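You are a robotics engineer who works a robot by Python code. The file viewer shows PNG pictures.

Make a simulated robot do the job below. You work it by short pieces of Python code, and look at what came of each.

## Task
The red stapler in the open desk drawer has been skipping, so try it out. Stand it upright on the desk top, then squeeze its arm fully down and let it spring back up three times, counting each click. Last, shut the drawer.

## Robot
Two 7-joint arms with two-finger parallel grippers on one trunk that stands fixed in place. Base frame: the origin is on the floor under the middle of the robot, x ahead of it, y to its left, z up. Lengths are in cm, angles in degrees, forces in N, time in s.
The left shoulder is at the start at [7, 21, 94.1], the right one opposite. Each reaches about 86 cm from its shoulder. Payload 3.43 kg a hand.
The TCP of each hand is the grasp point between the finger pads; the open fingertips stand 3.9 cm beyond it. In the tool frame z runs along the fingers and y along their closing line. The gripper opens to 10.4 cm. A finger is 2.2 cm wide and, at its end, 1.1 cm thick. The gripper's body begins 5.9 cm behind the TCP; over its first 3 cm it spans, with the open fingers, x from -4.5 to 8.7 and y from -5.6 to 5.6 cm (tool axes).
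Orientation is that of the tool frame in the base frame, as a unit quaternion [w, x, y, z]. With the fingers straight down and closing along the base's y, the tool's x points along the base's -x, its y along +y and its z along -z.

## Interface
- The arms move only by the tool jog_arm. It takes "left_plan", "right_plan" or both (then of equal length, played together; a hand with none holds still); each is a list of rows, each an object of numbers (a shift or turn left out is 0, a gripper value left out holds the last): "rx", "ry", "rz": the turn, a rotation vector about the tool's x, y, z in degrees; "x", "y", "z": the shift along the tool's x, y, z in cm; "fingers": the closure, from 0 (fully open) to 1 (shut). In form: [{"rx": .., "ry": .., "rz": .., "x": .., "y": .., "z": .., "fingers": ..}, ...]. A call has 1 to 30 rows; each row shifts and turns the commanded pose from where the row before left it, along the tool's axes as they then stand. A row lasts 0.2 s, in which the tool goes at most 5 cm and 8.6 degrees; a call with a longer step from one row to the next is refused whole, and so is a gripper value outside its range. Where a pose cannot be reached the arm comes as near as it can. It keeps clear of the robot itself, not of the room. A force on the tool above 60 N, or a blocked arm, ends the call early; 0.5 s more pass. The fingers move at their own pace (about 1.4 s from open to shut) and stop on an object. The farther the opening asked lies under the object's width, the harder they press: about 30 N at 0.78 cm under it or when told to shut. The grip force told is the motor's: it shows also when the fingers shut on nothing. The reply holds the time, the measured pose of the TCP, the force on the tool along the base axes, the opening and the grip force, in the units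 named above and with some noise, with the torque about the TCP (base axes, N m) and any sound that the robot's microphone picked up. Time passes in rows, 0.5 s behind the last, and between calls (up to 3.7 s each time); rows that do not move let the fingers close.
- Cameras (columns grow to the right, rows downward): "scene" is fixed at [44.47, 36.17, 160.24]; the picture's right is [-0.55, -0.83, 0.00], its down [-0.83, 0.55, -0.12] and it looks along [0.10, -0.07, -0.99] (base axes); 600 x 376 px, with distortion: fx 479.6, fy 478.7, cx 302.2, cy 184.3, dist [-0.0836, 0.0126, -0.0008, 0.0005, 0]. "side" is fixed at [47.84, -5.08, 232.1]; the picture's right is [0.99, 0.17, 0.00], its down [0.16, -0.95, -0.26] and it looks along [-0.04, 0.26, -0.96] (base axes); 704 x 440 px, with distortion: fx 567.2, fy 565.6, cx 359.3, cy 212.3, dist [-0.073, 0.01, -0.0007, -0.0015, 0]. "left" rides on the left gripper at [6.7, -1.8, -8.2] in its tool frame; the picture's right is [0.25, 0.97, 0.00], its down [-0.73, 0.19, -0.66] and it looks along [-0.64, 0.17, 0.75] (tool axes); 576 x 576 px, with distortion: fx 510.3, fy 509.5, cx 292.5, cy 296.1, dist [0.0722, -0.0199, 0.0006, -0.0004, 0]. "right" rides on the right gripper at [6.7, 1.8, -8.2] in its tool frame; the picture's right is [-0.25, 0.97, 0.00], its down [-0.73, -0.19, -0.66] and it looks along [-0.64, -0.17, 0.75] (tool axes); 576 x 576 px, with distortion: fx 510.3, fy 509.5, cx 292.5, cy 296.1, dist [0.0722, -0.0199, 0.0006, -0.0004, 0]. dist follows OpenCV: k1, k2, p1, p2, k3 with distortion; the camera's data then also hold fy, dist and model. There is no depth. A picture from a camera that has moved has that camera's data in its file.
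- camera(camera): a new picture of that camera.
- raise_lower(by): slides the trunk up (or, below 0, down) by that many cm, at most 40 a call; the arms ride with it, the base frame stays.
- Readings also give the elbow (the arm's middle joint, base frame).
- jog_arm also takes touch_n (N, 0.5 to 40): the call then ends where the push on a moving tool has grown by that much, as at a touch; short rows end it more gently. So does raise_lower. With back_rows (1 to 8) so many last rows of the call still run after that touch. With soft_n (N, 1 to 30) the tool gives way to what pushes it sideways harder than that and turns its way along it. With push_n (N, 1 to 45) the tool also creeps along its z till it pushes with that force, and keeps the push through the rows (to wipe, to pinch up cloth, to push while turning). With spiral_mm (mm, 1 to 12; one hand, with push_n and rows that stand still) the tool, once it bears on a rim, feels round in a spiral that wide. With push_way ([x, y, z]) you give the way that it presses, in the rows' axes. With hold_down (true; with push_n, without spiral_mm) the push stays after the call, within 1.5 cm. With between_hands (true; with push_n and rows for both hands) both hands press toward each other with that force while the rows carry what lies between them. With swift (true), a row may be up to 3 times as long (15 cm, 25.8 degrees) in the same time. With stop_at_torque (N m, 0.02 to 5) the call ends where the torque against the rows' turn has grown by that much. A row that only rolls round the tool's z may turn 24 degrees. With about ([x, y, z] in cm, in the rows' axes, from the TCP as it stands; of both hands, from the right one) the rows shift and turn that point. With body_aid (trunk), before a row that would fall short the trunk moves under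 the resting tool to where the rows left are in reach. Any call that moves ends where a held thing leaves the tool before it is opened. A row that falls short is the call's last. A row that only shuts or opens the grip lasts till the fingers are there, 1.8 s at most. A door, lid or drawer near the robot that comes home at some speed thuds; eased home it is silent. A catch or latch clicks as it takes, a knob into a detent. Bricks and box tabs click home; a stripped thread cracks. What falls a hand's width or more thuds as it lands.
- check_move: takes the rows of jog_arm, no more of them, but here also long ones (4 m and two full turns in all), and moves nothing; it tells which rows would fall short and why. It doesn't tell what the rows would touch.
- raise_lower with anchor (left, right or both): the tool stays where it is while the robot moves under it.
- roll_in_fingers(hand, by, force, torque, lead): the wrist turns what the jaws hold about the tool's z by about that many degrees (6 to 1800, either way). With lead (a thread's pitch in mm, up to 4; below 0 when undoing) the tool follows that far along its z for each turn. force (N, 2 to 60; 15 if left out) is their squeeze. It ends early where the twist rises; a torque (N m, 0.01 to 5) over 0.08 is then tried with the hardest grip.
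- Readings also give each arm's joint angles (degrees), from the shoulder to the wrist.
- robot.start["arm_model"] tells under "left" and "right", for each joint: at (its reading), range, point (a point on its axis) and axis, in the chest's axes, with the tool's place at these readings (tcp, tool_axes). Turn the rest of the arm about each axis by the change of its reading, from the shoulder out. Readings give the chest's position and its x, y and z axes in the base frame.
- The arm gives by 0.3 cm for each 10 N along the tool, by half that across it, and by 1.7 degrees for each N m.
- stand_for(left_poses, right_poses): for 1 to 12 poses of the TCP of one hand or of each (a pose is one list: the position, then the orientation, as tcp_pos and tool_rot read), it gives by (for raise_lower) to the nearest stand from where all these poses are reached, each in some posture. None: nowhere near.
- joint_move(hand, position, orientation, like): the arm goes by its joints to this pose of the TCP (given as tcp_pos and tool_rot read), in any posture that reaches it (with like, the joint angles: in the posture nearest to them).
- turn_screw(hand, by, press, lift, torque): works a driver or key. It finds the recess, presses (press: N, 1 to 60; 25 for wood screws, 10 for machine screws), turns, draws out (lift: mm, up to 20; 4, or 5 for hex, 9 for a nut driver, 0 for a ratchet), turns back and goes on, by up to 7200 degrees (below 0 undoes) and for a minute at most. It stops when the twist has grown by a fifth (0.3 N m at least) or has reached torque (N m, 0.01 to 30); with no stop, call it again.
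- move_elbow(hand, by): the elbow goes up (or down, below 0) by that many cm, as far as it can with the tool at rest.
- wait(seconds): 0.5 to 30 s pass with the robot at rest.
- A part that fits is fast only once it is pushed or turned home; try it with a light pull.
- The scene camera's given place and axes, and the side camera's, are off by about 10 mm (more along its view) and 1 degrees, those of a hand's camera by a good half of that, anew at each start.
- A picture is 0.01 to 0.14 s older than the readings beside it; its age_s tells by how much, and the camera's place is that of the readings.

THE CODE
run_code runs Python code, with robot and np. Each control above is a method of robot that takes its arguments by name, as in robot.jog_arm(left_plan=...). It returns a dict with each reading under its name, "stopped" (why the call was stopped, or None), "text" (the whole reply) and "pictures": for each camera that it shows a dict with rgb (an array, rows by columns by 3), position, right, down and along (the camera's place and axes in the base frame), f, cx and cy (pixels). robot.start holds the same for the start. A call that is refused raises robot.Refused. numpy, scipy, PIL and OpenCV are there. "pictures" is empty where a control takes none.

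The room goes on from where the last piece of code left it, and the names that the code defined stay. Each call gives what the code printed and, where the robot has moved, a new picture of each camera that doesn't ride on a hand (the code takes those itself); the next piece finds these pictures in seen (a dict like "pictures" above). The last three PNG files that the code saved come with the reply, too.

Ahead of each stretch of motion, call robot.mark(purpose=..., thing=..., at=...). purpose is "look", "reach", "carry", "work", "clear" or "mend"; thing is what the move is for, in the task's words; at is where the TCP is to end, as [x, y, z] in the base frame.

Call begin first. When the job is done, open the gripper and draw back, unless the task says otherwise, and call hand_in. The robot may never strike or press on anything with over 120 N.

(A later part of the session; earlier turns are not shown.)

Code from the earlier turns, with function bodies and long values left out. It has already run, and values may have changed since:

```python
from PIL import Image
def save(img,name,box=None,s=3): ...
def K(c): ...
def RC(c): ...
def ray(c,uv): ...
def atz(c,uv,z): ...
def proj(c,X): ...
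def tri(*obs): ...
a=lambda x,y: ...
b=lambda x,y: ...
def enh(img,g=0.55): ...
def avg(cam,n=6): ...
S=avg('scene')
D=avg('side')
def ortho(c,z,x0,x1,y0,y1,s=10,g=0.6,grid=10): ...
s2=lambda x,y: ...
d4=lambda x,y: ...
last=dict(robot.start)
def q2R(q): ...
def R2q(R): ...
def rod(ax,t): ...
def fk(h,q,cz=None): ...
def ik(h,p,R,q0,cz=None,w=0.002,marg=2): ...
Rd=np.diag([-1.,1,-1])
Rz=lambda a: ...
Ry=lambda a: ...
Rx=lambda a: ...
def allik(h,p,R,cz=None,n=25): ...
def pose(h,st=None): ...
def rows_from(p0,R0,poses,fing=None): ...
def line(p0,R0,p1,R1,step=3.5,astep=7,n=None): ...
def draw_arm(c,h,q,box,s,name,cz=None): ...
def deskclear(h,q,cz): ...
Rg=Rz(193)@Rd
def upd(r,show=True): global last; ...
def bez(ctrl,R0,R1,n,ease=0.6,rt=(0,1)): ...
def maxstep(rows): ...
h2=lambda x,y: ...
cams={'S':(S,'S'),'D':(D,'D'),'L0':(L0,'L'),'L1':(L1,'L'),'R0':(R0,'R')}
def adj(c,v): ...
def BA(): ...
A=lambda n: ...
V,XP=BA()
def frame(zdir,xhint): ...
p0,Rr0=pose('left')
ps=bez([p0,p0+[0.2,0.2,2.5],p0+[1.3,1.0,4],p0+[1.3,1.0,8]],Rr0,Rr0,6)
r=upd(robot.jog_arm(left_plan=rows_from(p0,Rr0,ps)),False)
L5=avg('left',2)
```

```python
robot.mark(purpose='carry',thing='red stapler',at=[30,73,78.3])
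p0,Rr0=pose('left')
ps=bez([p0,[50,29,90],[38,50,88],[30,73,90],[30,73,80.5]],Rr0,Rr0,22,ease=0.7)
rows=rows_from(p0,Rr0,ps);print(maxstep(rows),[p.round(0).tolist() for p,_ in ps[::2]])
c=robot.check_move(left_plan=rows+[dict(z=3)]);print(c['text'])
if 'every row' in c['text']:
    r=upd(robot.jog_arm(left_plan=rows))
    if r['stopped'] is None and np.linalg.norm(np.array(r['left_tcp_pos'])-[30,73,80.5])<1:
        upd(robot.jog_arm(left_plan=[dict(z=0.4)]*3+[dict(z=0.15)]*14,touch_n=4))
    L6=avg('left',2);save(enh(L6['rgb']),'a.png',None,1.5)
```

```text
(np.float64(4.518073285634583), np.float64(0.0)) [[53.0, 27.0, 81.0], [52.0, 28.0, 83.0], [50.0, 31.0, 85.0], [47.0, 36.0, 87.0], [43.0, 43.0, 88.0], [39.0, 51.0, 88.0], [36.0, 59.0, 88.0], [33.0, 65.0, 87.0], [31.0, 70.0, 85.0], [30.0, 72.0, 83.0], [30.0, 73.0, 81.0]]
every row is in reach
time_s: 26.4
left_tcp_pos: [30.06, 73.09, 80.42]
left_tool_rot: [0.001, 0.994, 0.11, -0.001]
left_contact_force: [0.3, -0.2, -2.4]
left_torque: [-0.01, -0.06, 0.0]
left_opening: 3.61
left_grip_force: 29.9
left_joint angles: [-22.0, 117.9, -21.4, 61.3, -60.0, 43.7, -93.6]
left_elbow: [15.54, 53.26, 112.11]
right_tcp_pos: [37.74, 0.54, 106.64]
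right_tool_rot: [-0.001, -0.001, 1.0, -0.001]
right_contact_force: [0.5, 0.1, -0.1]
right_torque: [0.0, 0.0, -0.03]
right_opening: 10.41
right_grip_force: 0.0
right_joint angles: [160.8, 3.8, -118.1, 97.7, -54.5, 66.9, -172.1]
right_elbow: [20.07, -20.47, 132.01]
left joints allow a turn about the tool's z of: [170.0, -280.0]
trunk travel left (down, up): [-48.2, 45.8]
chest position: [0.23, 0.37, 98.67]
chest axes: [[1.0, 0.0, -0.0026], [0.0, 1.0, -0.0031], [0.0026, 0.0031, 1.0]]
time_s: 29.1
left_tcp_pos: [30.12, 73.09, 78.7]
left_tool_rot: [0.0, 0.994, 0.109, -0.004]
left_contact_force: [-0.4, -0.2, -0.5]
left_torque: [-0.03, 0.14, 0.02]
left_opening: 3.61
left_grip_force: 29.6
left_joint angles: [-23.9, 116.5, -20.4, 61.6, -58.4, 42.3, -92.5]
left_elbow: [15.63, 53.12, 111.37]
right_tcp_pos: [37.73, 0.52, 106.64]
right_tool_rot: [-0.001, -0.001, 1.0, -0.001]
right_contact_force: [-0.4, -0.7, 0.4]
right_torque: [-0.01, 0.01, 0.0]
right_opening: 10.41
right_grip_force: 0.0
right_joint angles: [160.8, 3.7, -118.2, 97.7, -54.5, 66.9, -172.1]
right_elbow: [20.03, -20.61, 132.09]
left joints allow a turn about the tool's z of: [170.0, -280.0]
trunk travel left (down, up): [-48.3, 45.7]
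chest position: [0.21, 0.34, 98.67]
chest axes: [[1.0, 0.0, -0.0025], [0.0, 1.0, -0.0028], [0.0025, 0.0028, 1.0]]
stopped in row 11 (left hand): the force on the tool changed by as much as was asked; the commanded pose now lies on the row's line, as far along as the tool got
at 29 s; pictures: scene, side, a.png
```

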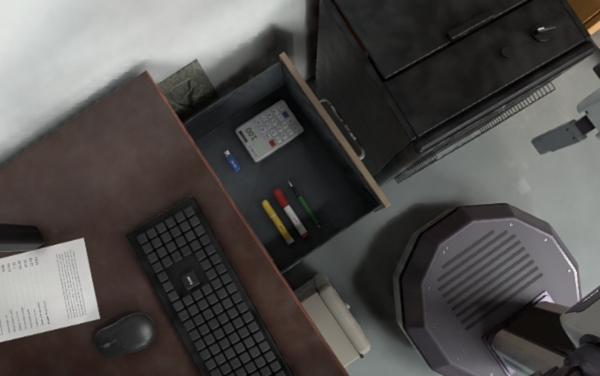

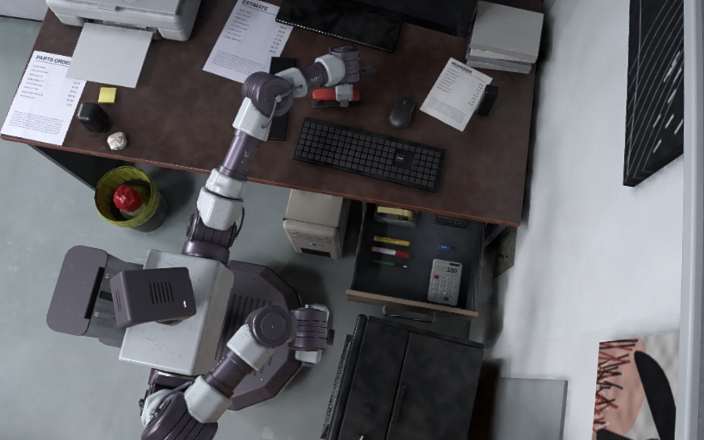

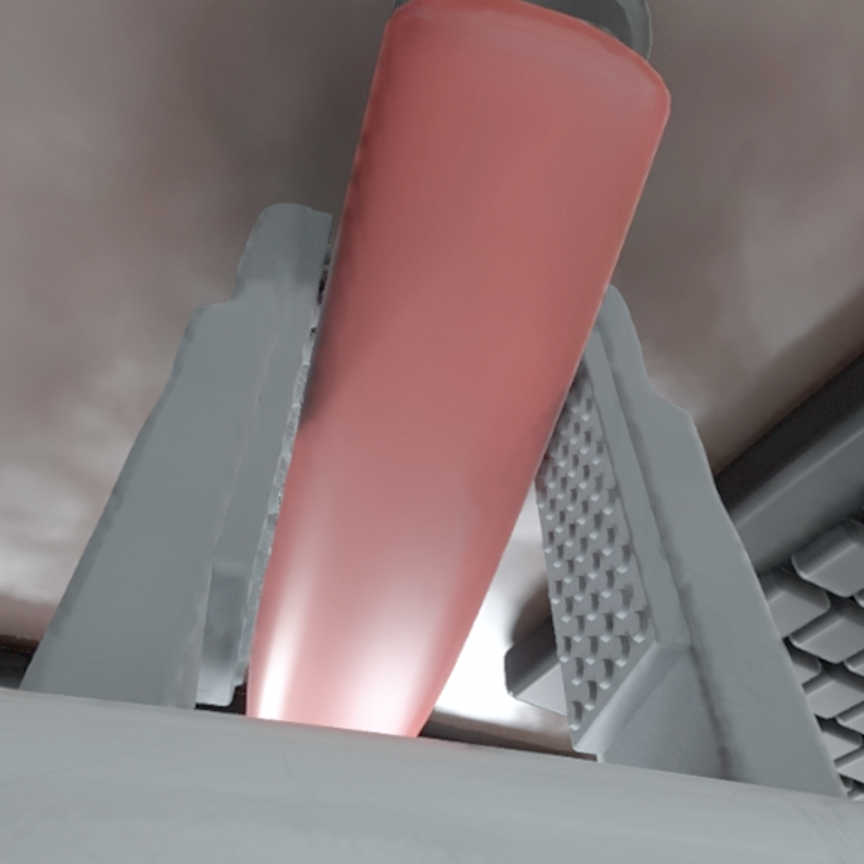

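```python
p0,Rr0=pose('left');place=(p0.copy(),Rr0.copy())
ax=Rr0[:,0].copy();ax[2]=0;ax/=np.linalg.norm(ax)
top=p0-1.0*ax+[0,0,7.3]
robot.mark(purpose='clear',thing='red stapler',at=top.round(1).tolist())
ps=bez([p0,p0+[0,0,5],top],Rr0,Rr0,6)
upd(robot.jog_arm(left_plan=[dict(fingers=0.44)]+rows_from(p0,Rr0,ps)))
L7=avg('left',3);cams['L7']=(L7,'L');save(enh(L7['rgb']),'a.png',None,2)
D7=avg('side',8);cams['D7']=(D7,'D');save(enh(D7['rgb']),'b.png',(295,60,385,125),12)
Image.fromarray(ortho(A('L7'),79.0,16,38,63,81,36,grid=2)).save('c.png')
```

```text
time_s: 31.5
left_tcp_pos: [28.83, 72.73, 85.92]
left_tool_rot: [0.001, 0.994, 0.11, 0.001]
left_contact_force: [0.0, -0.7, 0.5]
left_torque: [-0.01, 0.04, 0.01]
left_opening: 5.84
left_grip_force: 0.0
left_joint angles: [-16.7, 123.0, -26.7, 61.3, -63.1, 48.9, -96.6]
left_elbow: [14.88, 51.7, 115.16]
right_tcp_pos: [37.74, 0.53, 106.64]
right_tool_rot: [-0.001, -0.001, 1.0, -0.001]
right_contact_force: [-1.0, 0.2, -0.4]
right_torque: [0.02, 0.0, 0.01]
right_opening: 10.41
right_grip_force: 0.0
right_joint angles: [160.8, 3.7, -118.2, 97.7, -54.5, 66.9, -172.1]
right_elbow: [20.03, -20.61, 132.09]
left joints allow a turn about the tool's z of: [170.0, -280.0]
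trunk travel left (down, up): [-48.3, 45.7]
chest position: [0.22, 0.34, 98.67]
chest axes: [[1.0, 0.0, -0.0025], [0.0, 1.0, -0.0027], [0.0025, 0.0027, 1.0]]
at 31 s; pictures: scene, side, a.png, b.png, c.png
```

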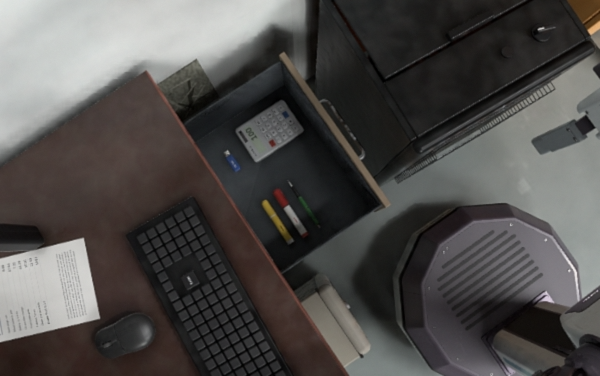

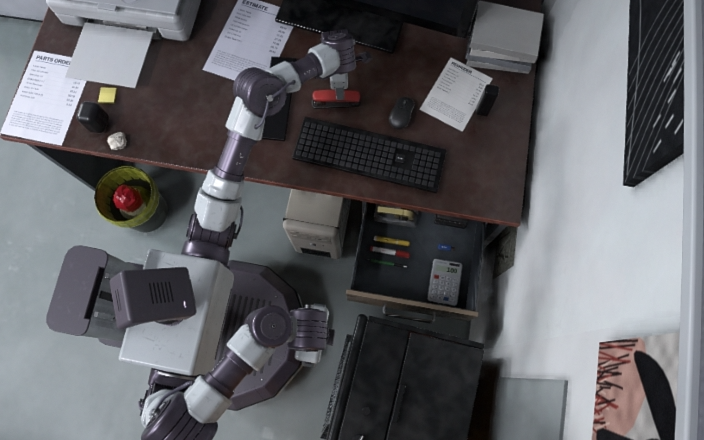

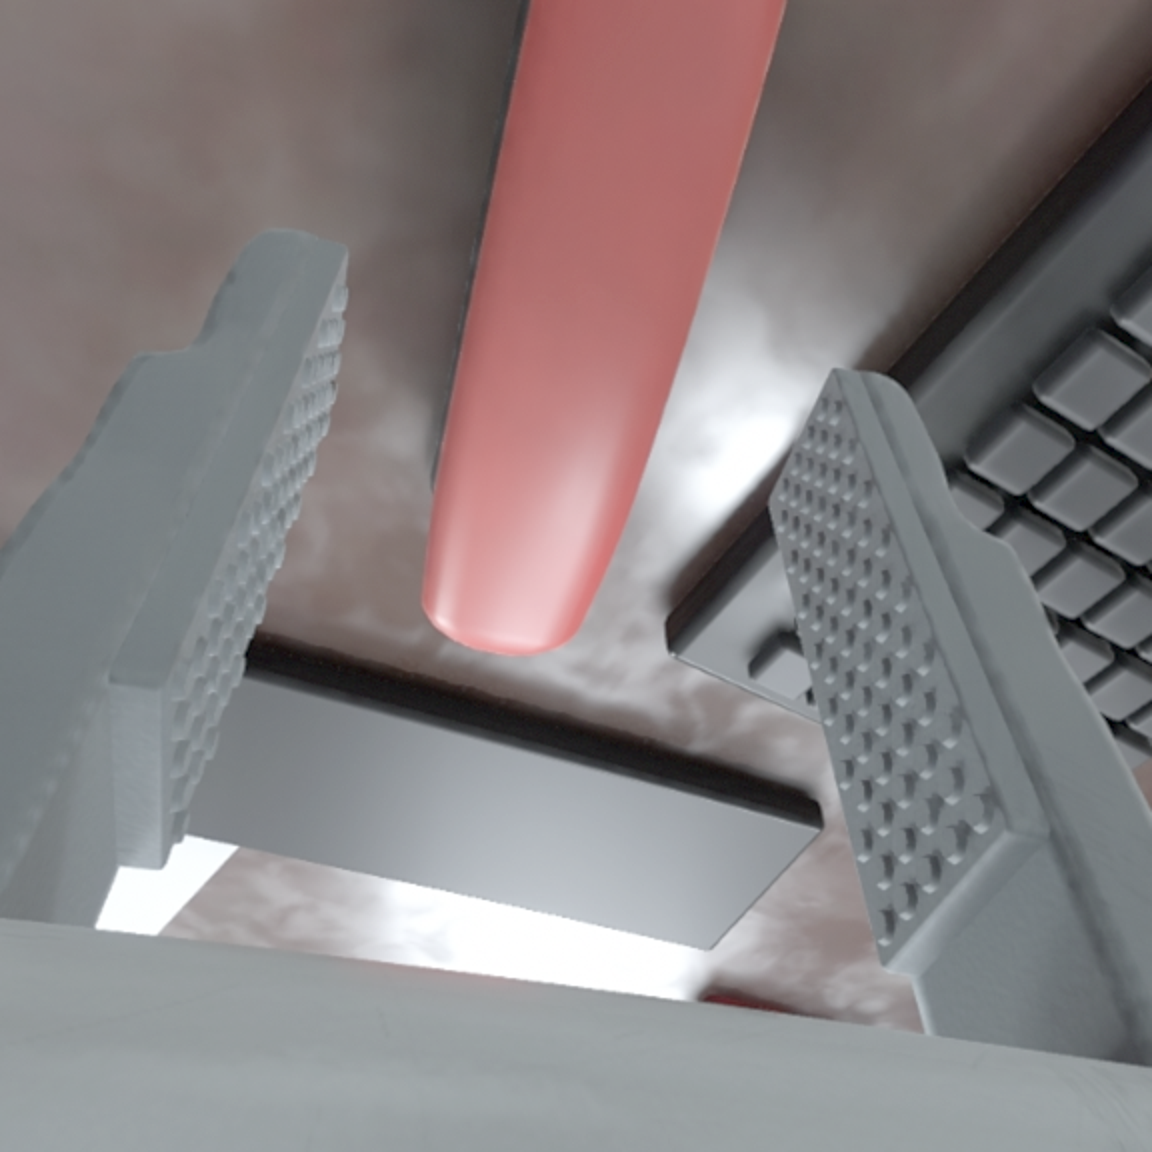

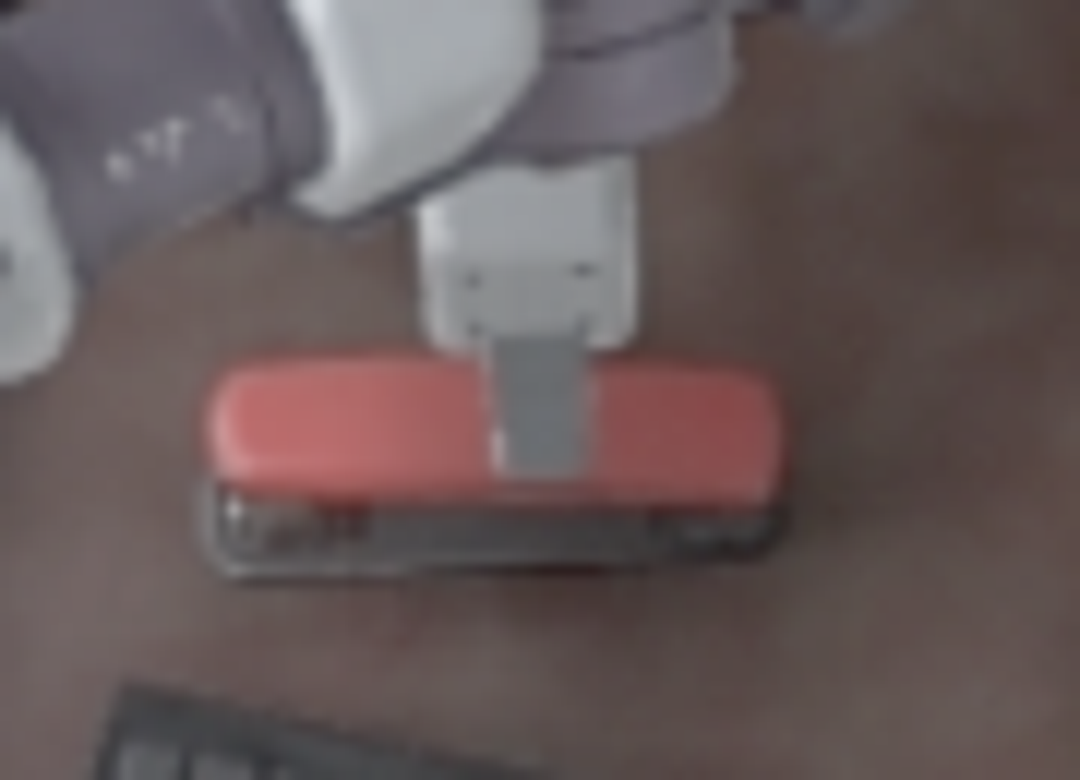

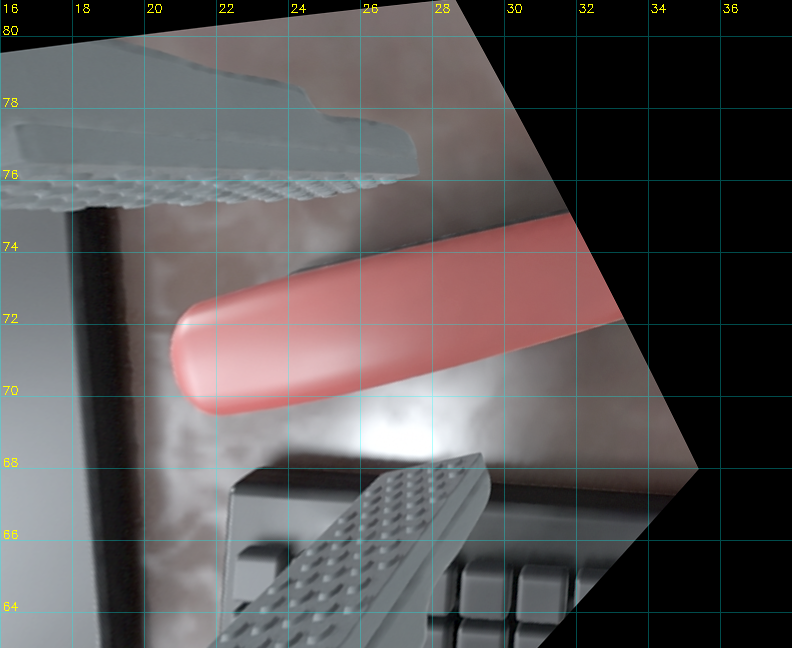

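```python
def brief(r):
    upd(r,False)
    keep=[ln for ln in r['text'].split('\n') if not ln.startswith(('right_','chest','trunk','left joints'))]
    print(' | '.join(keep));return r
p0,Rr0=pose('left')
hov=np.array([23.2,71.42,84.6])
robot.mark(purpose='reach',thing="stapler's arm",at=hov.tolist())
ps=bez([p0,hov+[0.5,0.1,1.5],hov],Rr0,Rz(192.7)@Rd,6)
r=brief(robot.jog_arm(left_plan=rows_from(p0,Rr0,ps,fing=1.0)))
L8=avg('left',2);save(enh(L8['rgb']),'a.png',None,1.5)
robot.mark(purpose='work',thing="stapler's arm (squeeze 1)",at=[23.0,71.4,81.5])
r=brief(robot.jog_arm(left_plan=[dict(z=0.4)]*3+[dict(z=0.3,x=-0.04)]*5+[dict(z=0.2)]*14,touch_n=30))
L9=avg('left',2);save(enh(L9['rgb']),'b.png',None,1.5)
D9=avg('side',5);save(enh(D9['rgb']),'c.png',(295,60,385,125),12)
```

```text
time_s: 33.1 | left_tcp_pos: [23.39, 71.4, 84.65] | left_tool_rot: [0.001, 0.994, 0.11, 0.001] | left_contact_force: [0.3, 0.1, -0.2] | left_torque: [0.0, -0.02, 0.05] | left_opening: 0.0 | left_grip_force: 20.8 | left_joint angles: [4.0, 121.3, -38.5, 73.8, -66.1, 39.1, -97.1] | left_elbow: [8.05, 52.47, 115.97]
time_s: 37.7 | left_tcp_pos: [22.84, 71.31, 80.44] | left_tool_rot: [-0.002, 0.994, 0.11, 0.004] | left_contact_force: [-6.9, -1.5, 24.7] | left_torque: [-0.03, -0.13, 0.0] | left_opening: 0.0 | left_grip_force: 24.8 | left_joint angles: [8.3, 116.2, -41.0, 75.4, -64.9, 32.7, -95.8] | left_elbow: [7.37, 53.73, 112.86] | heard: thud
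at 38 s; pictures: scene, side, a.png, b.png, c.png
```

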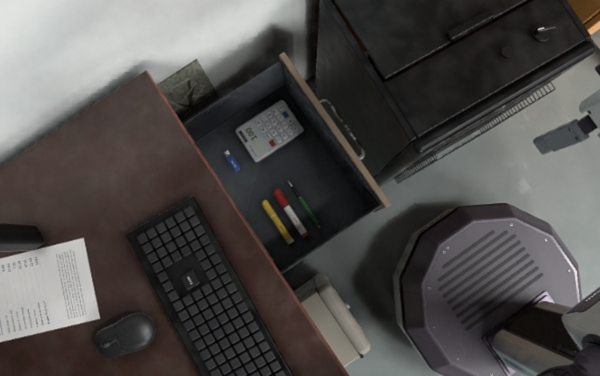

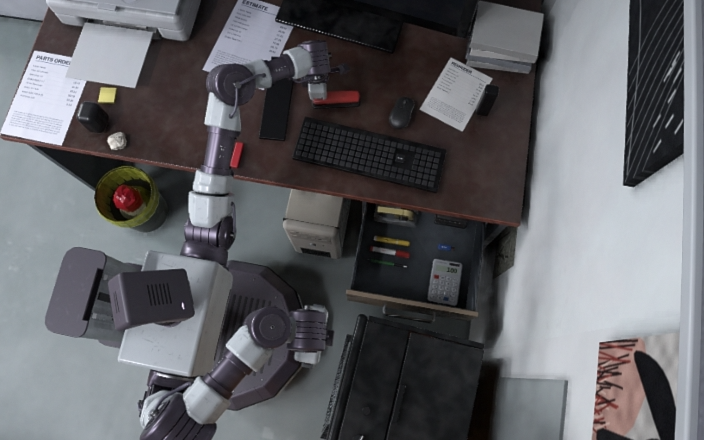

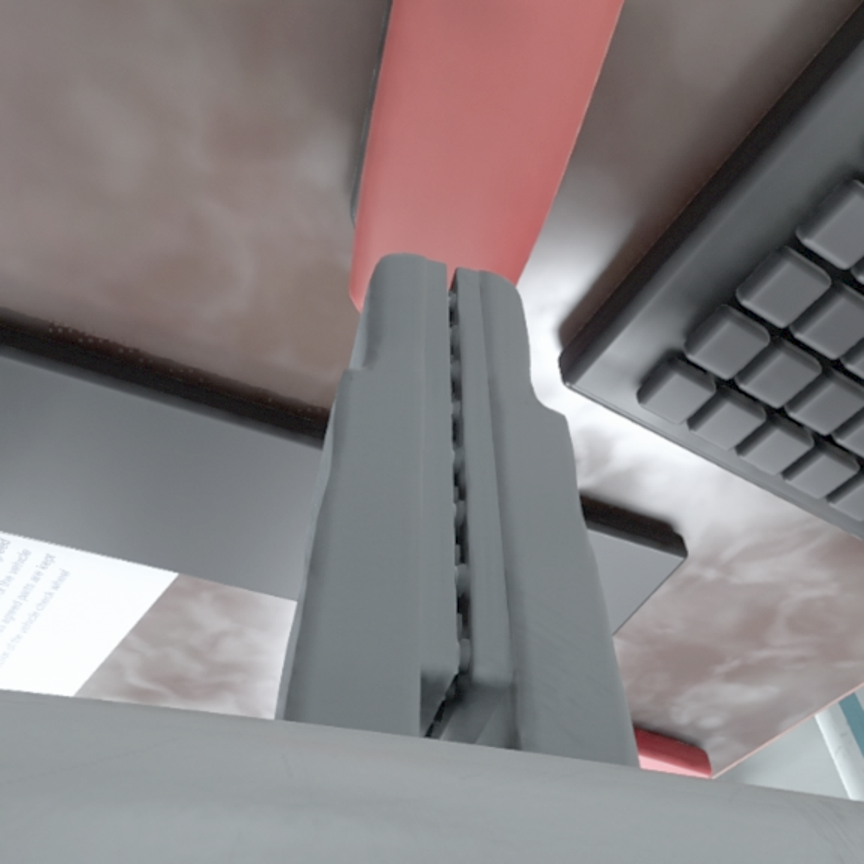

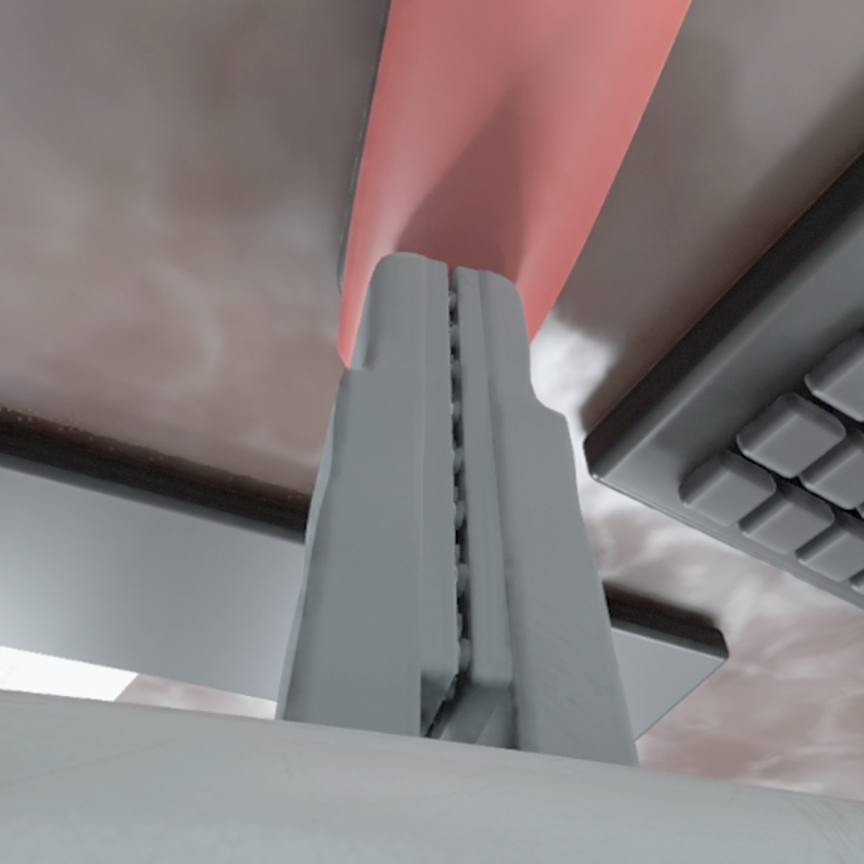

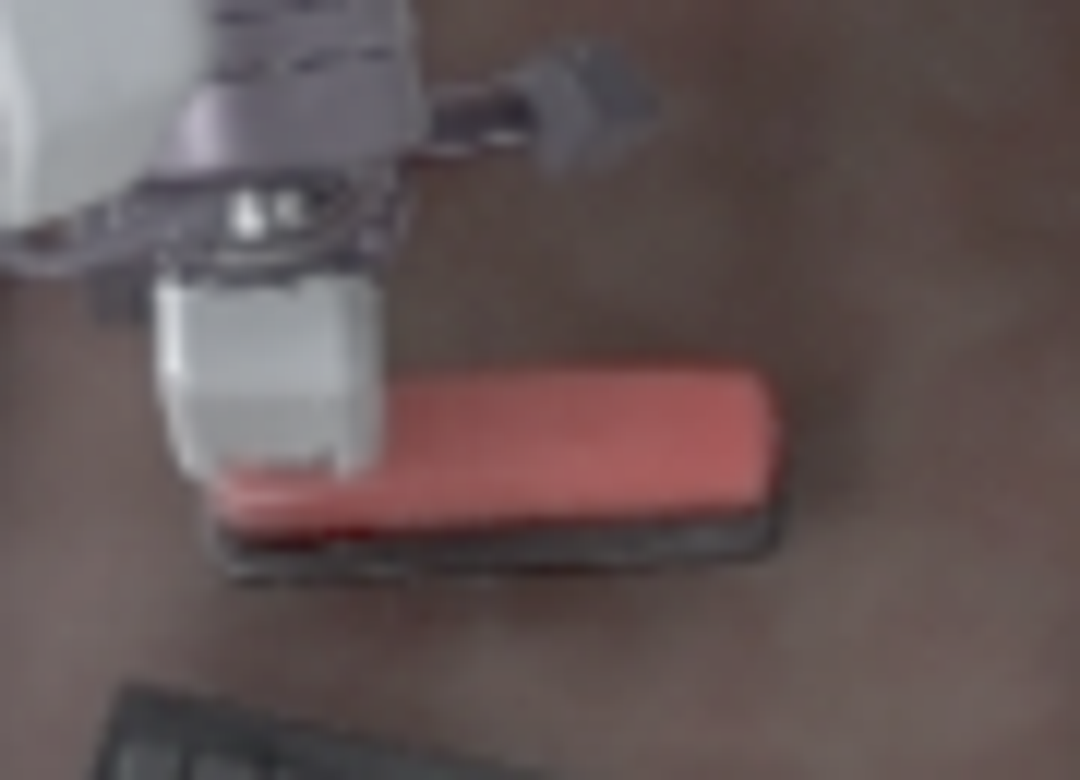

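```python
d=np.abs(D9['rgb'].astype(float)-D7['rgb']).max(2)
S9=avg('scene',3)
d2=np.abs(S9['rgb'].astype(float)-S['rgb']).max(2)
save(np.clip(d*6,0,255).astype(np.uint8),'a.png',None,1.6)
save(np.clip(d2*6,0,255).astype(np.uint8),'b.png',None,1.6)
print(r['text'])
```

```text
time_s: 37.7
left_tcp_pos: [22.84, 71.31, 80.44]
left_tool_rot: [-0.002, 0.994, 0.11, 0.004]
left_contact_force: [-6.9, -1.5, 24.7]
left_torque: [-0.03, -0.13, 0.0]
left_opening: 0.0
left_grip_force: 24.8
left_joint angles: [8.3, 116.2, -41.0, 75.4, -64.9, 32.7, -95.8]
left_elbow: [7.37, 53.73, 112.86]
right_tcp_pos: [37.44, 0.35, 106.81]
right_tool_rot: [0.0, -0.001, 1.0, 0.0]
right_contact_force: [0.0, -0.4, 0.0]
right_torque: [0.0, 0.01, 0.01]
right_opening: 10.41
right_grip_force: 0.0
right_joint angles: [160.7, 3.3, -118.4, 97.2, -54.5, 67.1, -172.2]
right_elbow: [20.13, -20.38, 132.16]
left joints allow a turn about the tool's z of: [150.0, -270.0]
trunk travel left (down, up): [-48.3, 45.7]
chest position: [0.08, -0.09, 98.75]
chest axes: [[1.0, 0.0001, 0.0], [-0.0001, 1.0, 0.0009], [0.0, -0.0009, 1.0]]
heard: thud
at 38 s; pictures: a.png, b.png
```

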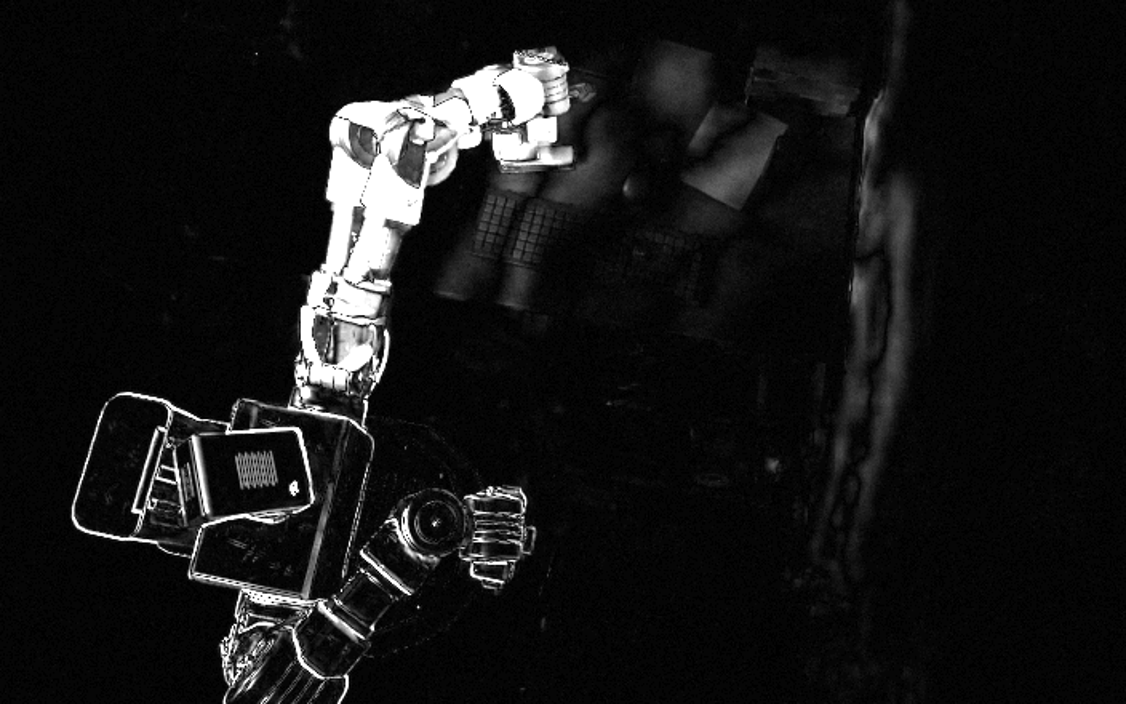

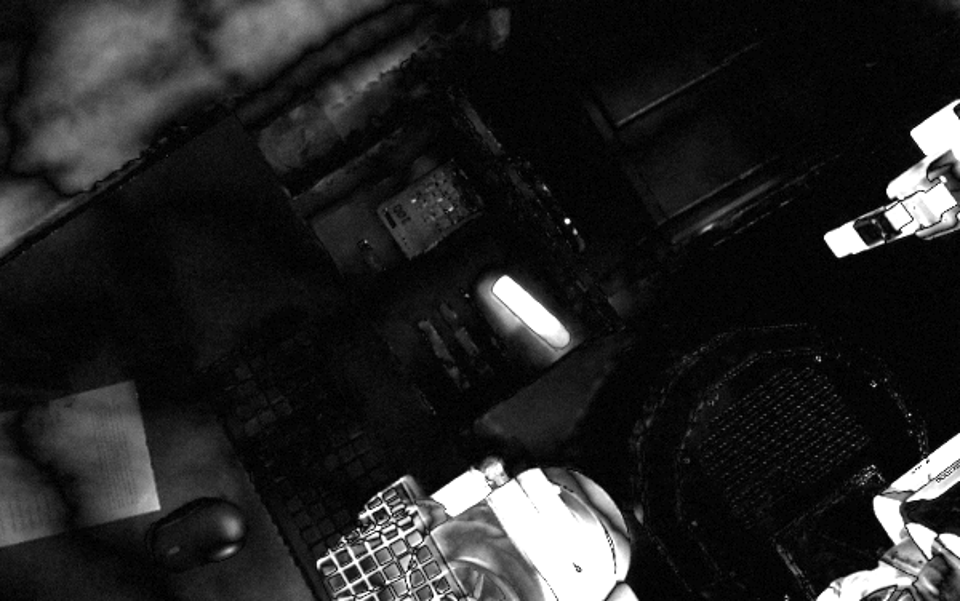

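```python
r=brief(robot.jog_arm(left_plan=[dict(z=0.2)]*3))
L10=avg('left',2);save(enh(L10['rgb']),'b.png',None,1.5)
D10=avg('side',5);save(enh(D10['rgb']),'c.png',(295,60,385,125),12)
```

```text
time_s: 38.7 | left_tcp_pos: [22.84, 71.3, 80.42] | left_tool_rot: [-0.007, 0.994, 0.111, 0.008] | left_contact_force: [-4.7, -2.8, 35.6] | left_torque: [0.06, -0.26, -0.03] | left_opening: 0.0 | left_grip_force: 24.7 | left_joint angles: [9.1, 116.1, -41.6, 75.7, -64.4, 32.1, -95.5] | left_elbow: [7.21, 53.82, 112.63]
at 39 s; pictures: scene, side, b.png, c.png
```

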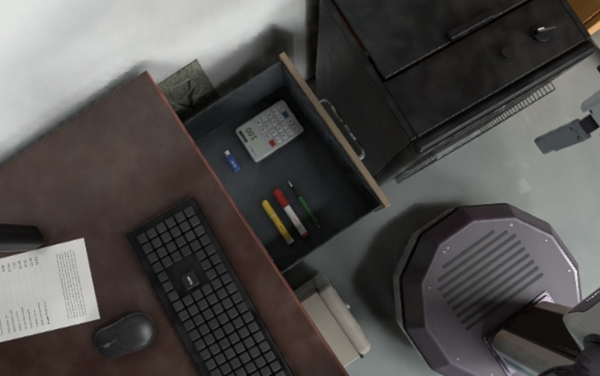

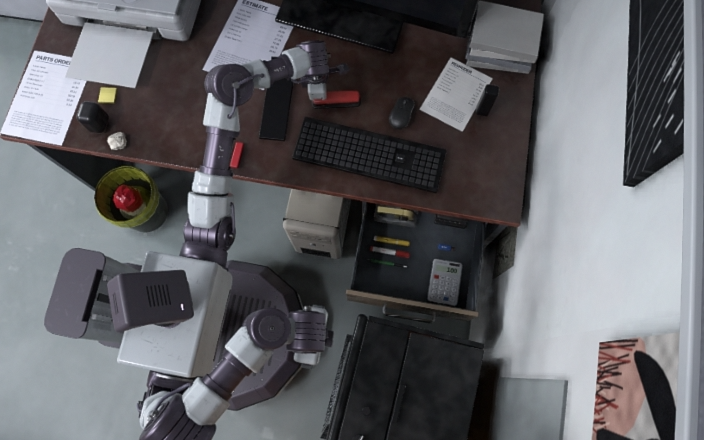

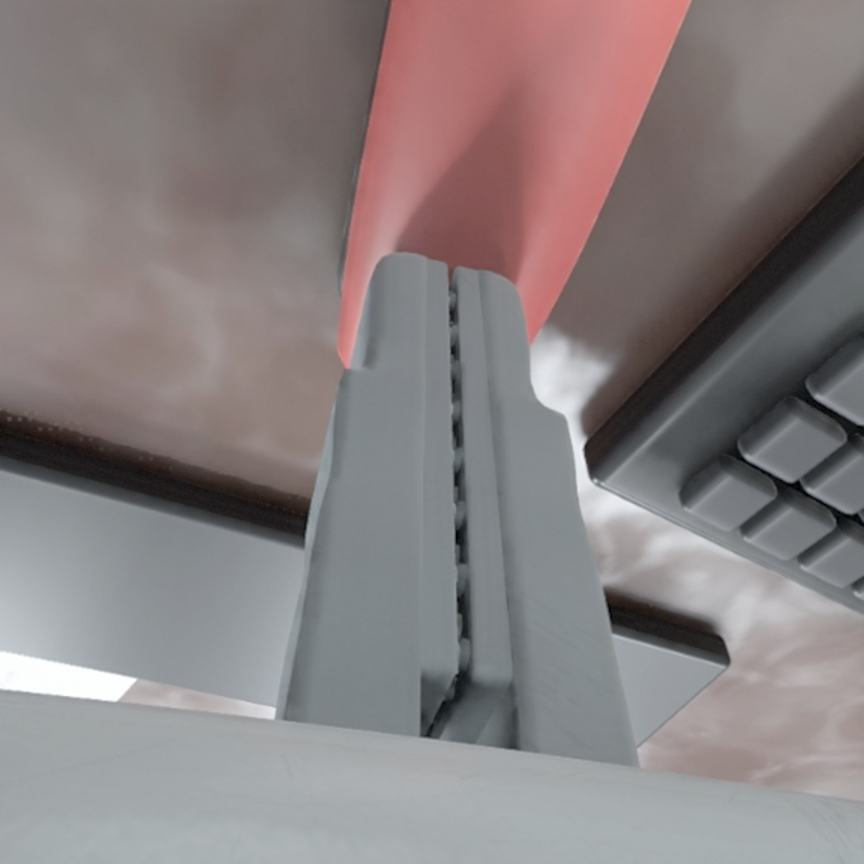

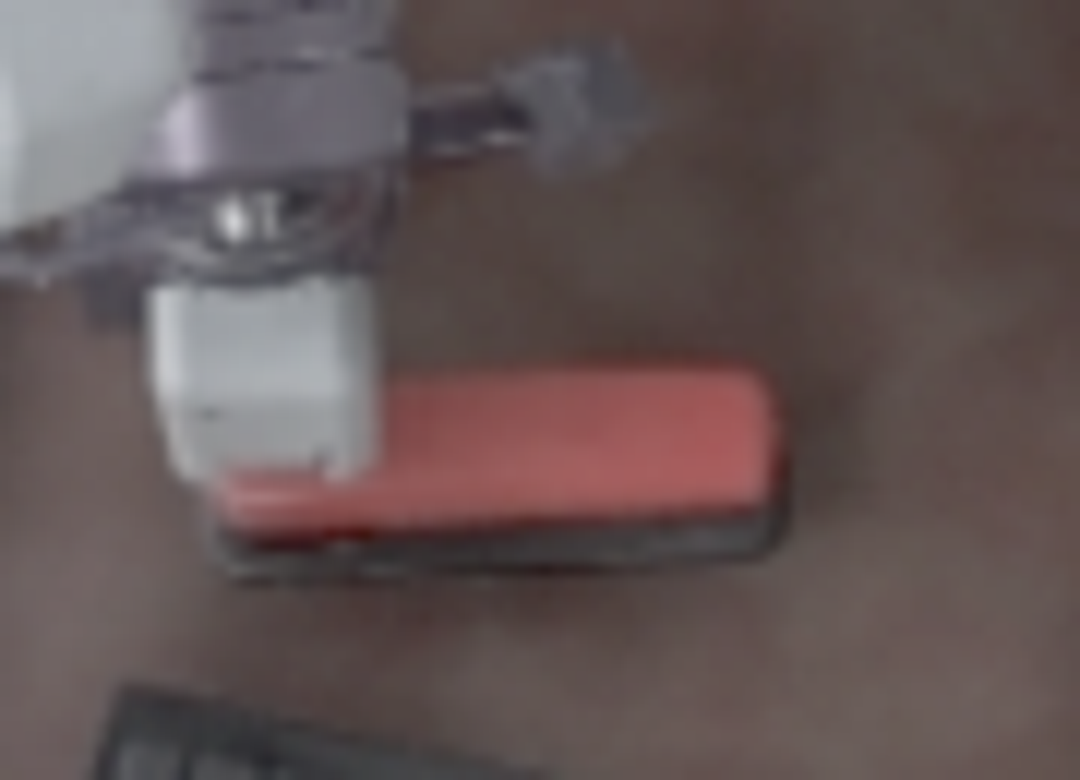

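```python
robot.mark(purpose='work',thing="stapler's arm (let it spring back 1)",at=[23.2,71.4,84.1])
up=[dict(z=-0.8),dict(z=-1.1),dict(z=-1.0,x=0.05),dict(z=-1.0,x=0.07),dict(z=-1.0,x=0.08),dict(z=-0.7)]
r=brief(robot.jog_arm(left_plan=up))
L11=avg('left',2);save(enh(L11['rgb']),'b.png',None,1.5)
D11=avg('side',5);save(enh(D11['rgb']),'c.png',(295,60,385,125),12)
```

```text
time_s: 40.9 | left_tcp_pos: [23.24, 71.47, 84.24] | left_tool_rot: [0.0, 0.994, 0.11, -0.001] | left_contact_force: [-0.2, 0.1, 0.0] | left_torque: [0.0, 0.02, -0.01] | left_opening: 0.0 | left_grip_force: 20.5 | left_joint angles: [4.8, 120.6, -38.1, 74.0, -67.2, 37.8, -97.3] | left_elbow: [8.2, 52.69, 115.23]
at 41 s; pictures: scene, side, b.png, c.png
```

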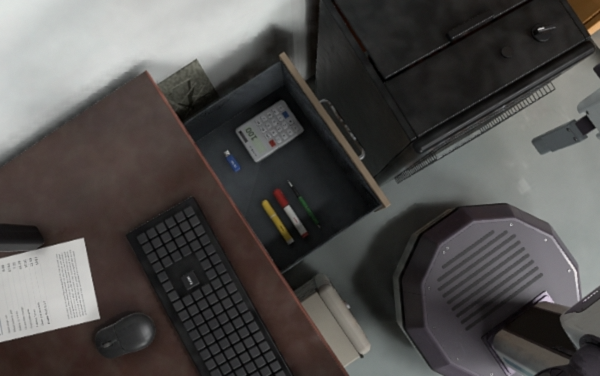

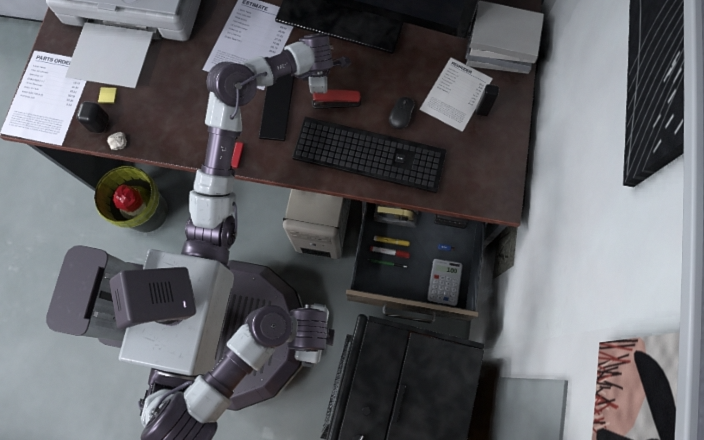

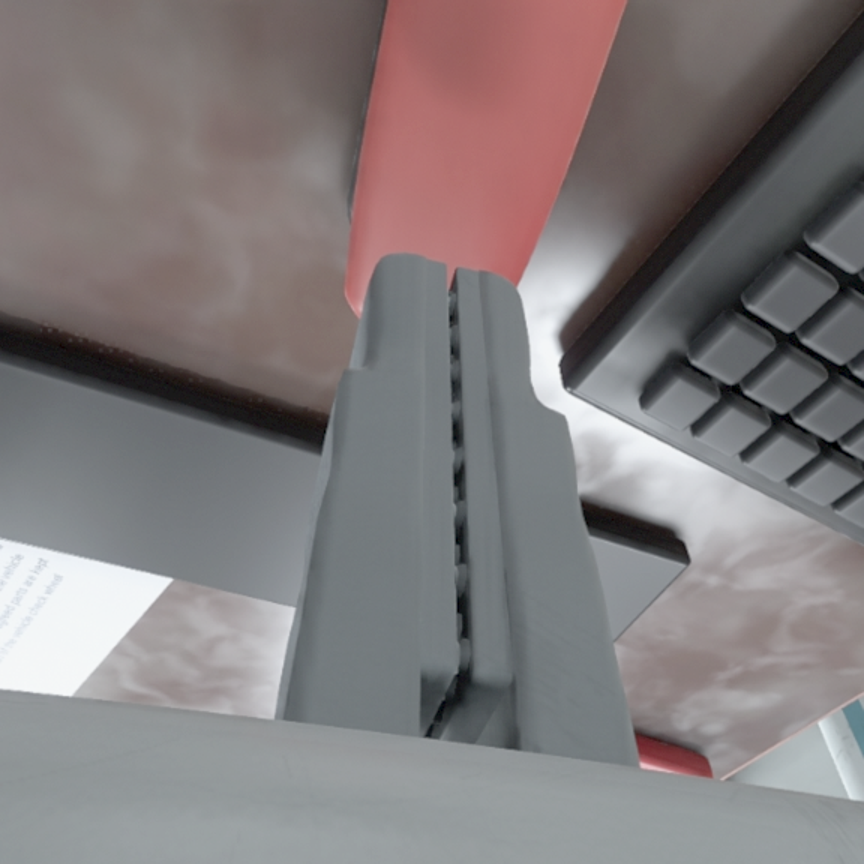

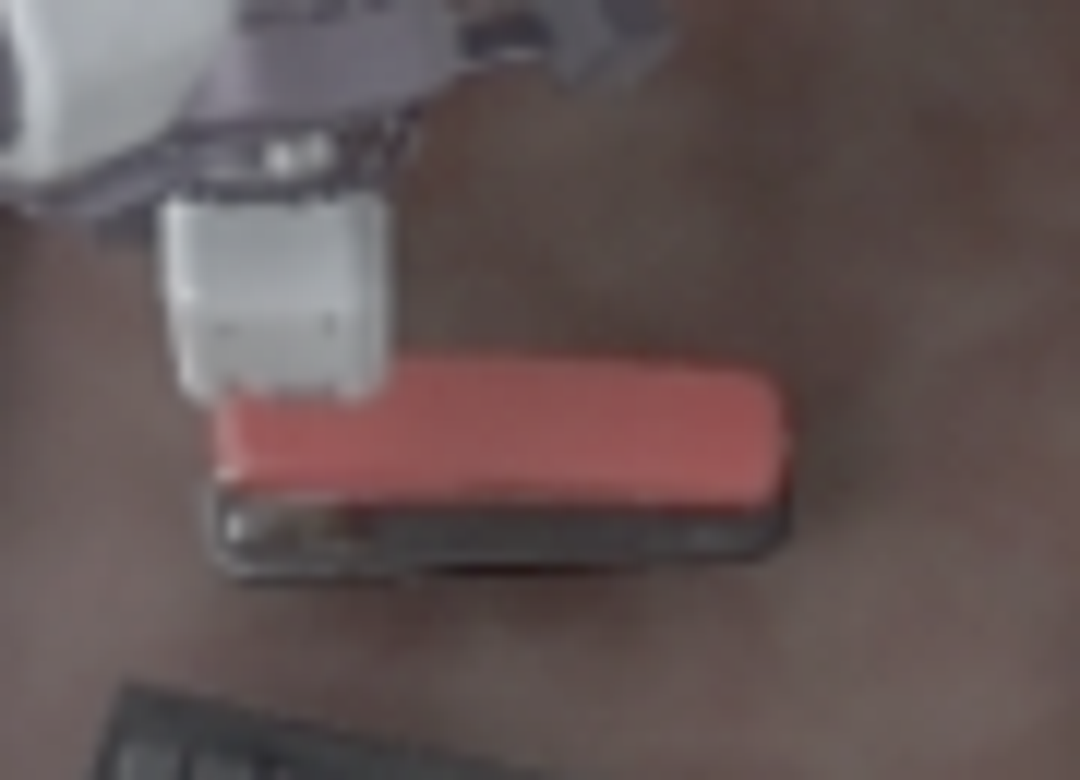

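```python
down=[dict(z=0.7)]+[dict(z=0.6,x=-0.04)]*5+[dict(z=0.4)]*3+[dict(z=0.3),dict(z=0.2)]
up=[dict(z=-0.7),dict(z=-1.0),dict(z=-1.0,x=0.05),dict(z=-1.0,x=0.07),dict(z=-1.0,x=0.08),dict(z=-0.7)]
robot.mark(purpose='work',thing="stapler's arm (squeeze 2)",at=[22.9,71.4,80.4])
r=brief(robot.jog_arm(left_plan=down))
save(enh(avg('side',3)['rgb']),'a.png',(295,60,385,125),8)
if r['stopped'] is None and r['left_tcp_pos'][2]<80.6 and r['left_contact_force'][2]>25:
    robot.mark(purpose='work',thing="stapler's arm (let it spring back 2)",at=[23.2,71.4,84.2])
    r=brief(robot.jog_arm(left_plan=up))
L12=avg('left',2);save(enh(L12['rgb']),'b.png',None,1.5)
save(enh(avg('side',3)['rgb']),'c.png',(295,60,385,125),8)
```

```text
time_s: 43.2 | left_tcp_pos: [22.96, 71.42, 80.31] | left_tool_rot: [-0.007, 0.994, 0.113, 0.007] | left_contact_force: [-6.8, -0.6, 32.9] | left_torque: [0.01, -0.25, -0.04] | left_opening: 0.0 | left_grip_force: 24.5 | left_joint angles: [8.1, 116.3, -41.4, 75.6, -63.9, 32.6, -95.1] | left_elbow: [7.05, 53.77, 113.04] | heard: thud
time_s: 44.8 | left_tcp_pos: [23.41, 71.39, 84.19] | left_tool_rot: [0.0, 0.994, 0.11, -0.001] | left_contact_force: [0.4, 0.2, -0.5] | left_torque: [0.01, 0.0, -0.02] | left_opening: 0.0 | left_grip_force: 20.5 | left_joint angles: [4.5, 120.8, -38.4, 74.1, -66.4, 38.1, -96.8] | left_elbow: [8.02, 52.39, 115.52]
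at 45 s; pictures: scene, side, a.png, b.png, c.png
```

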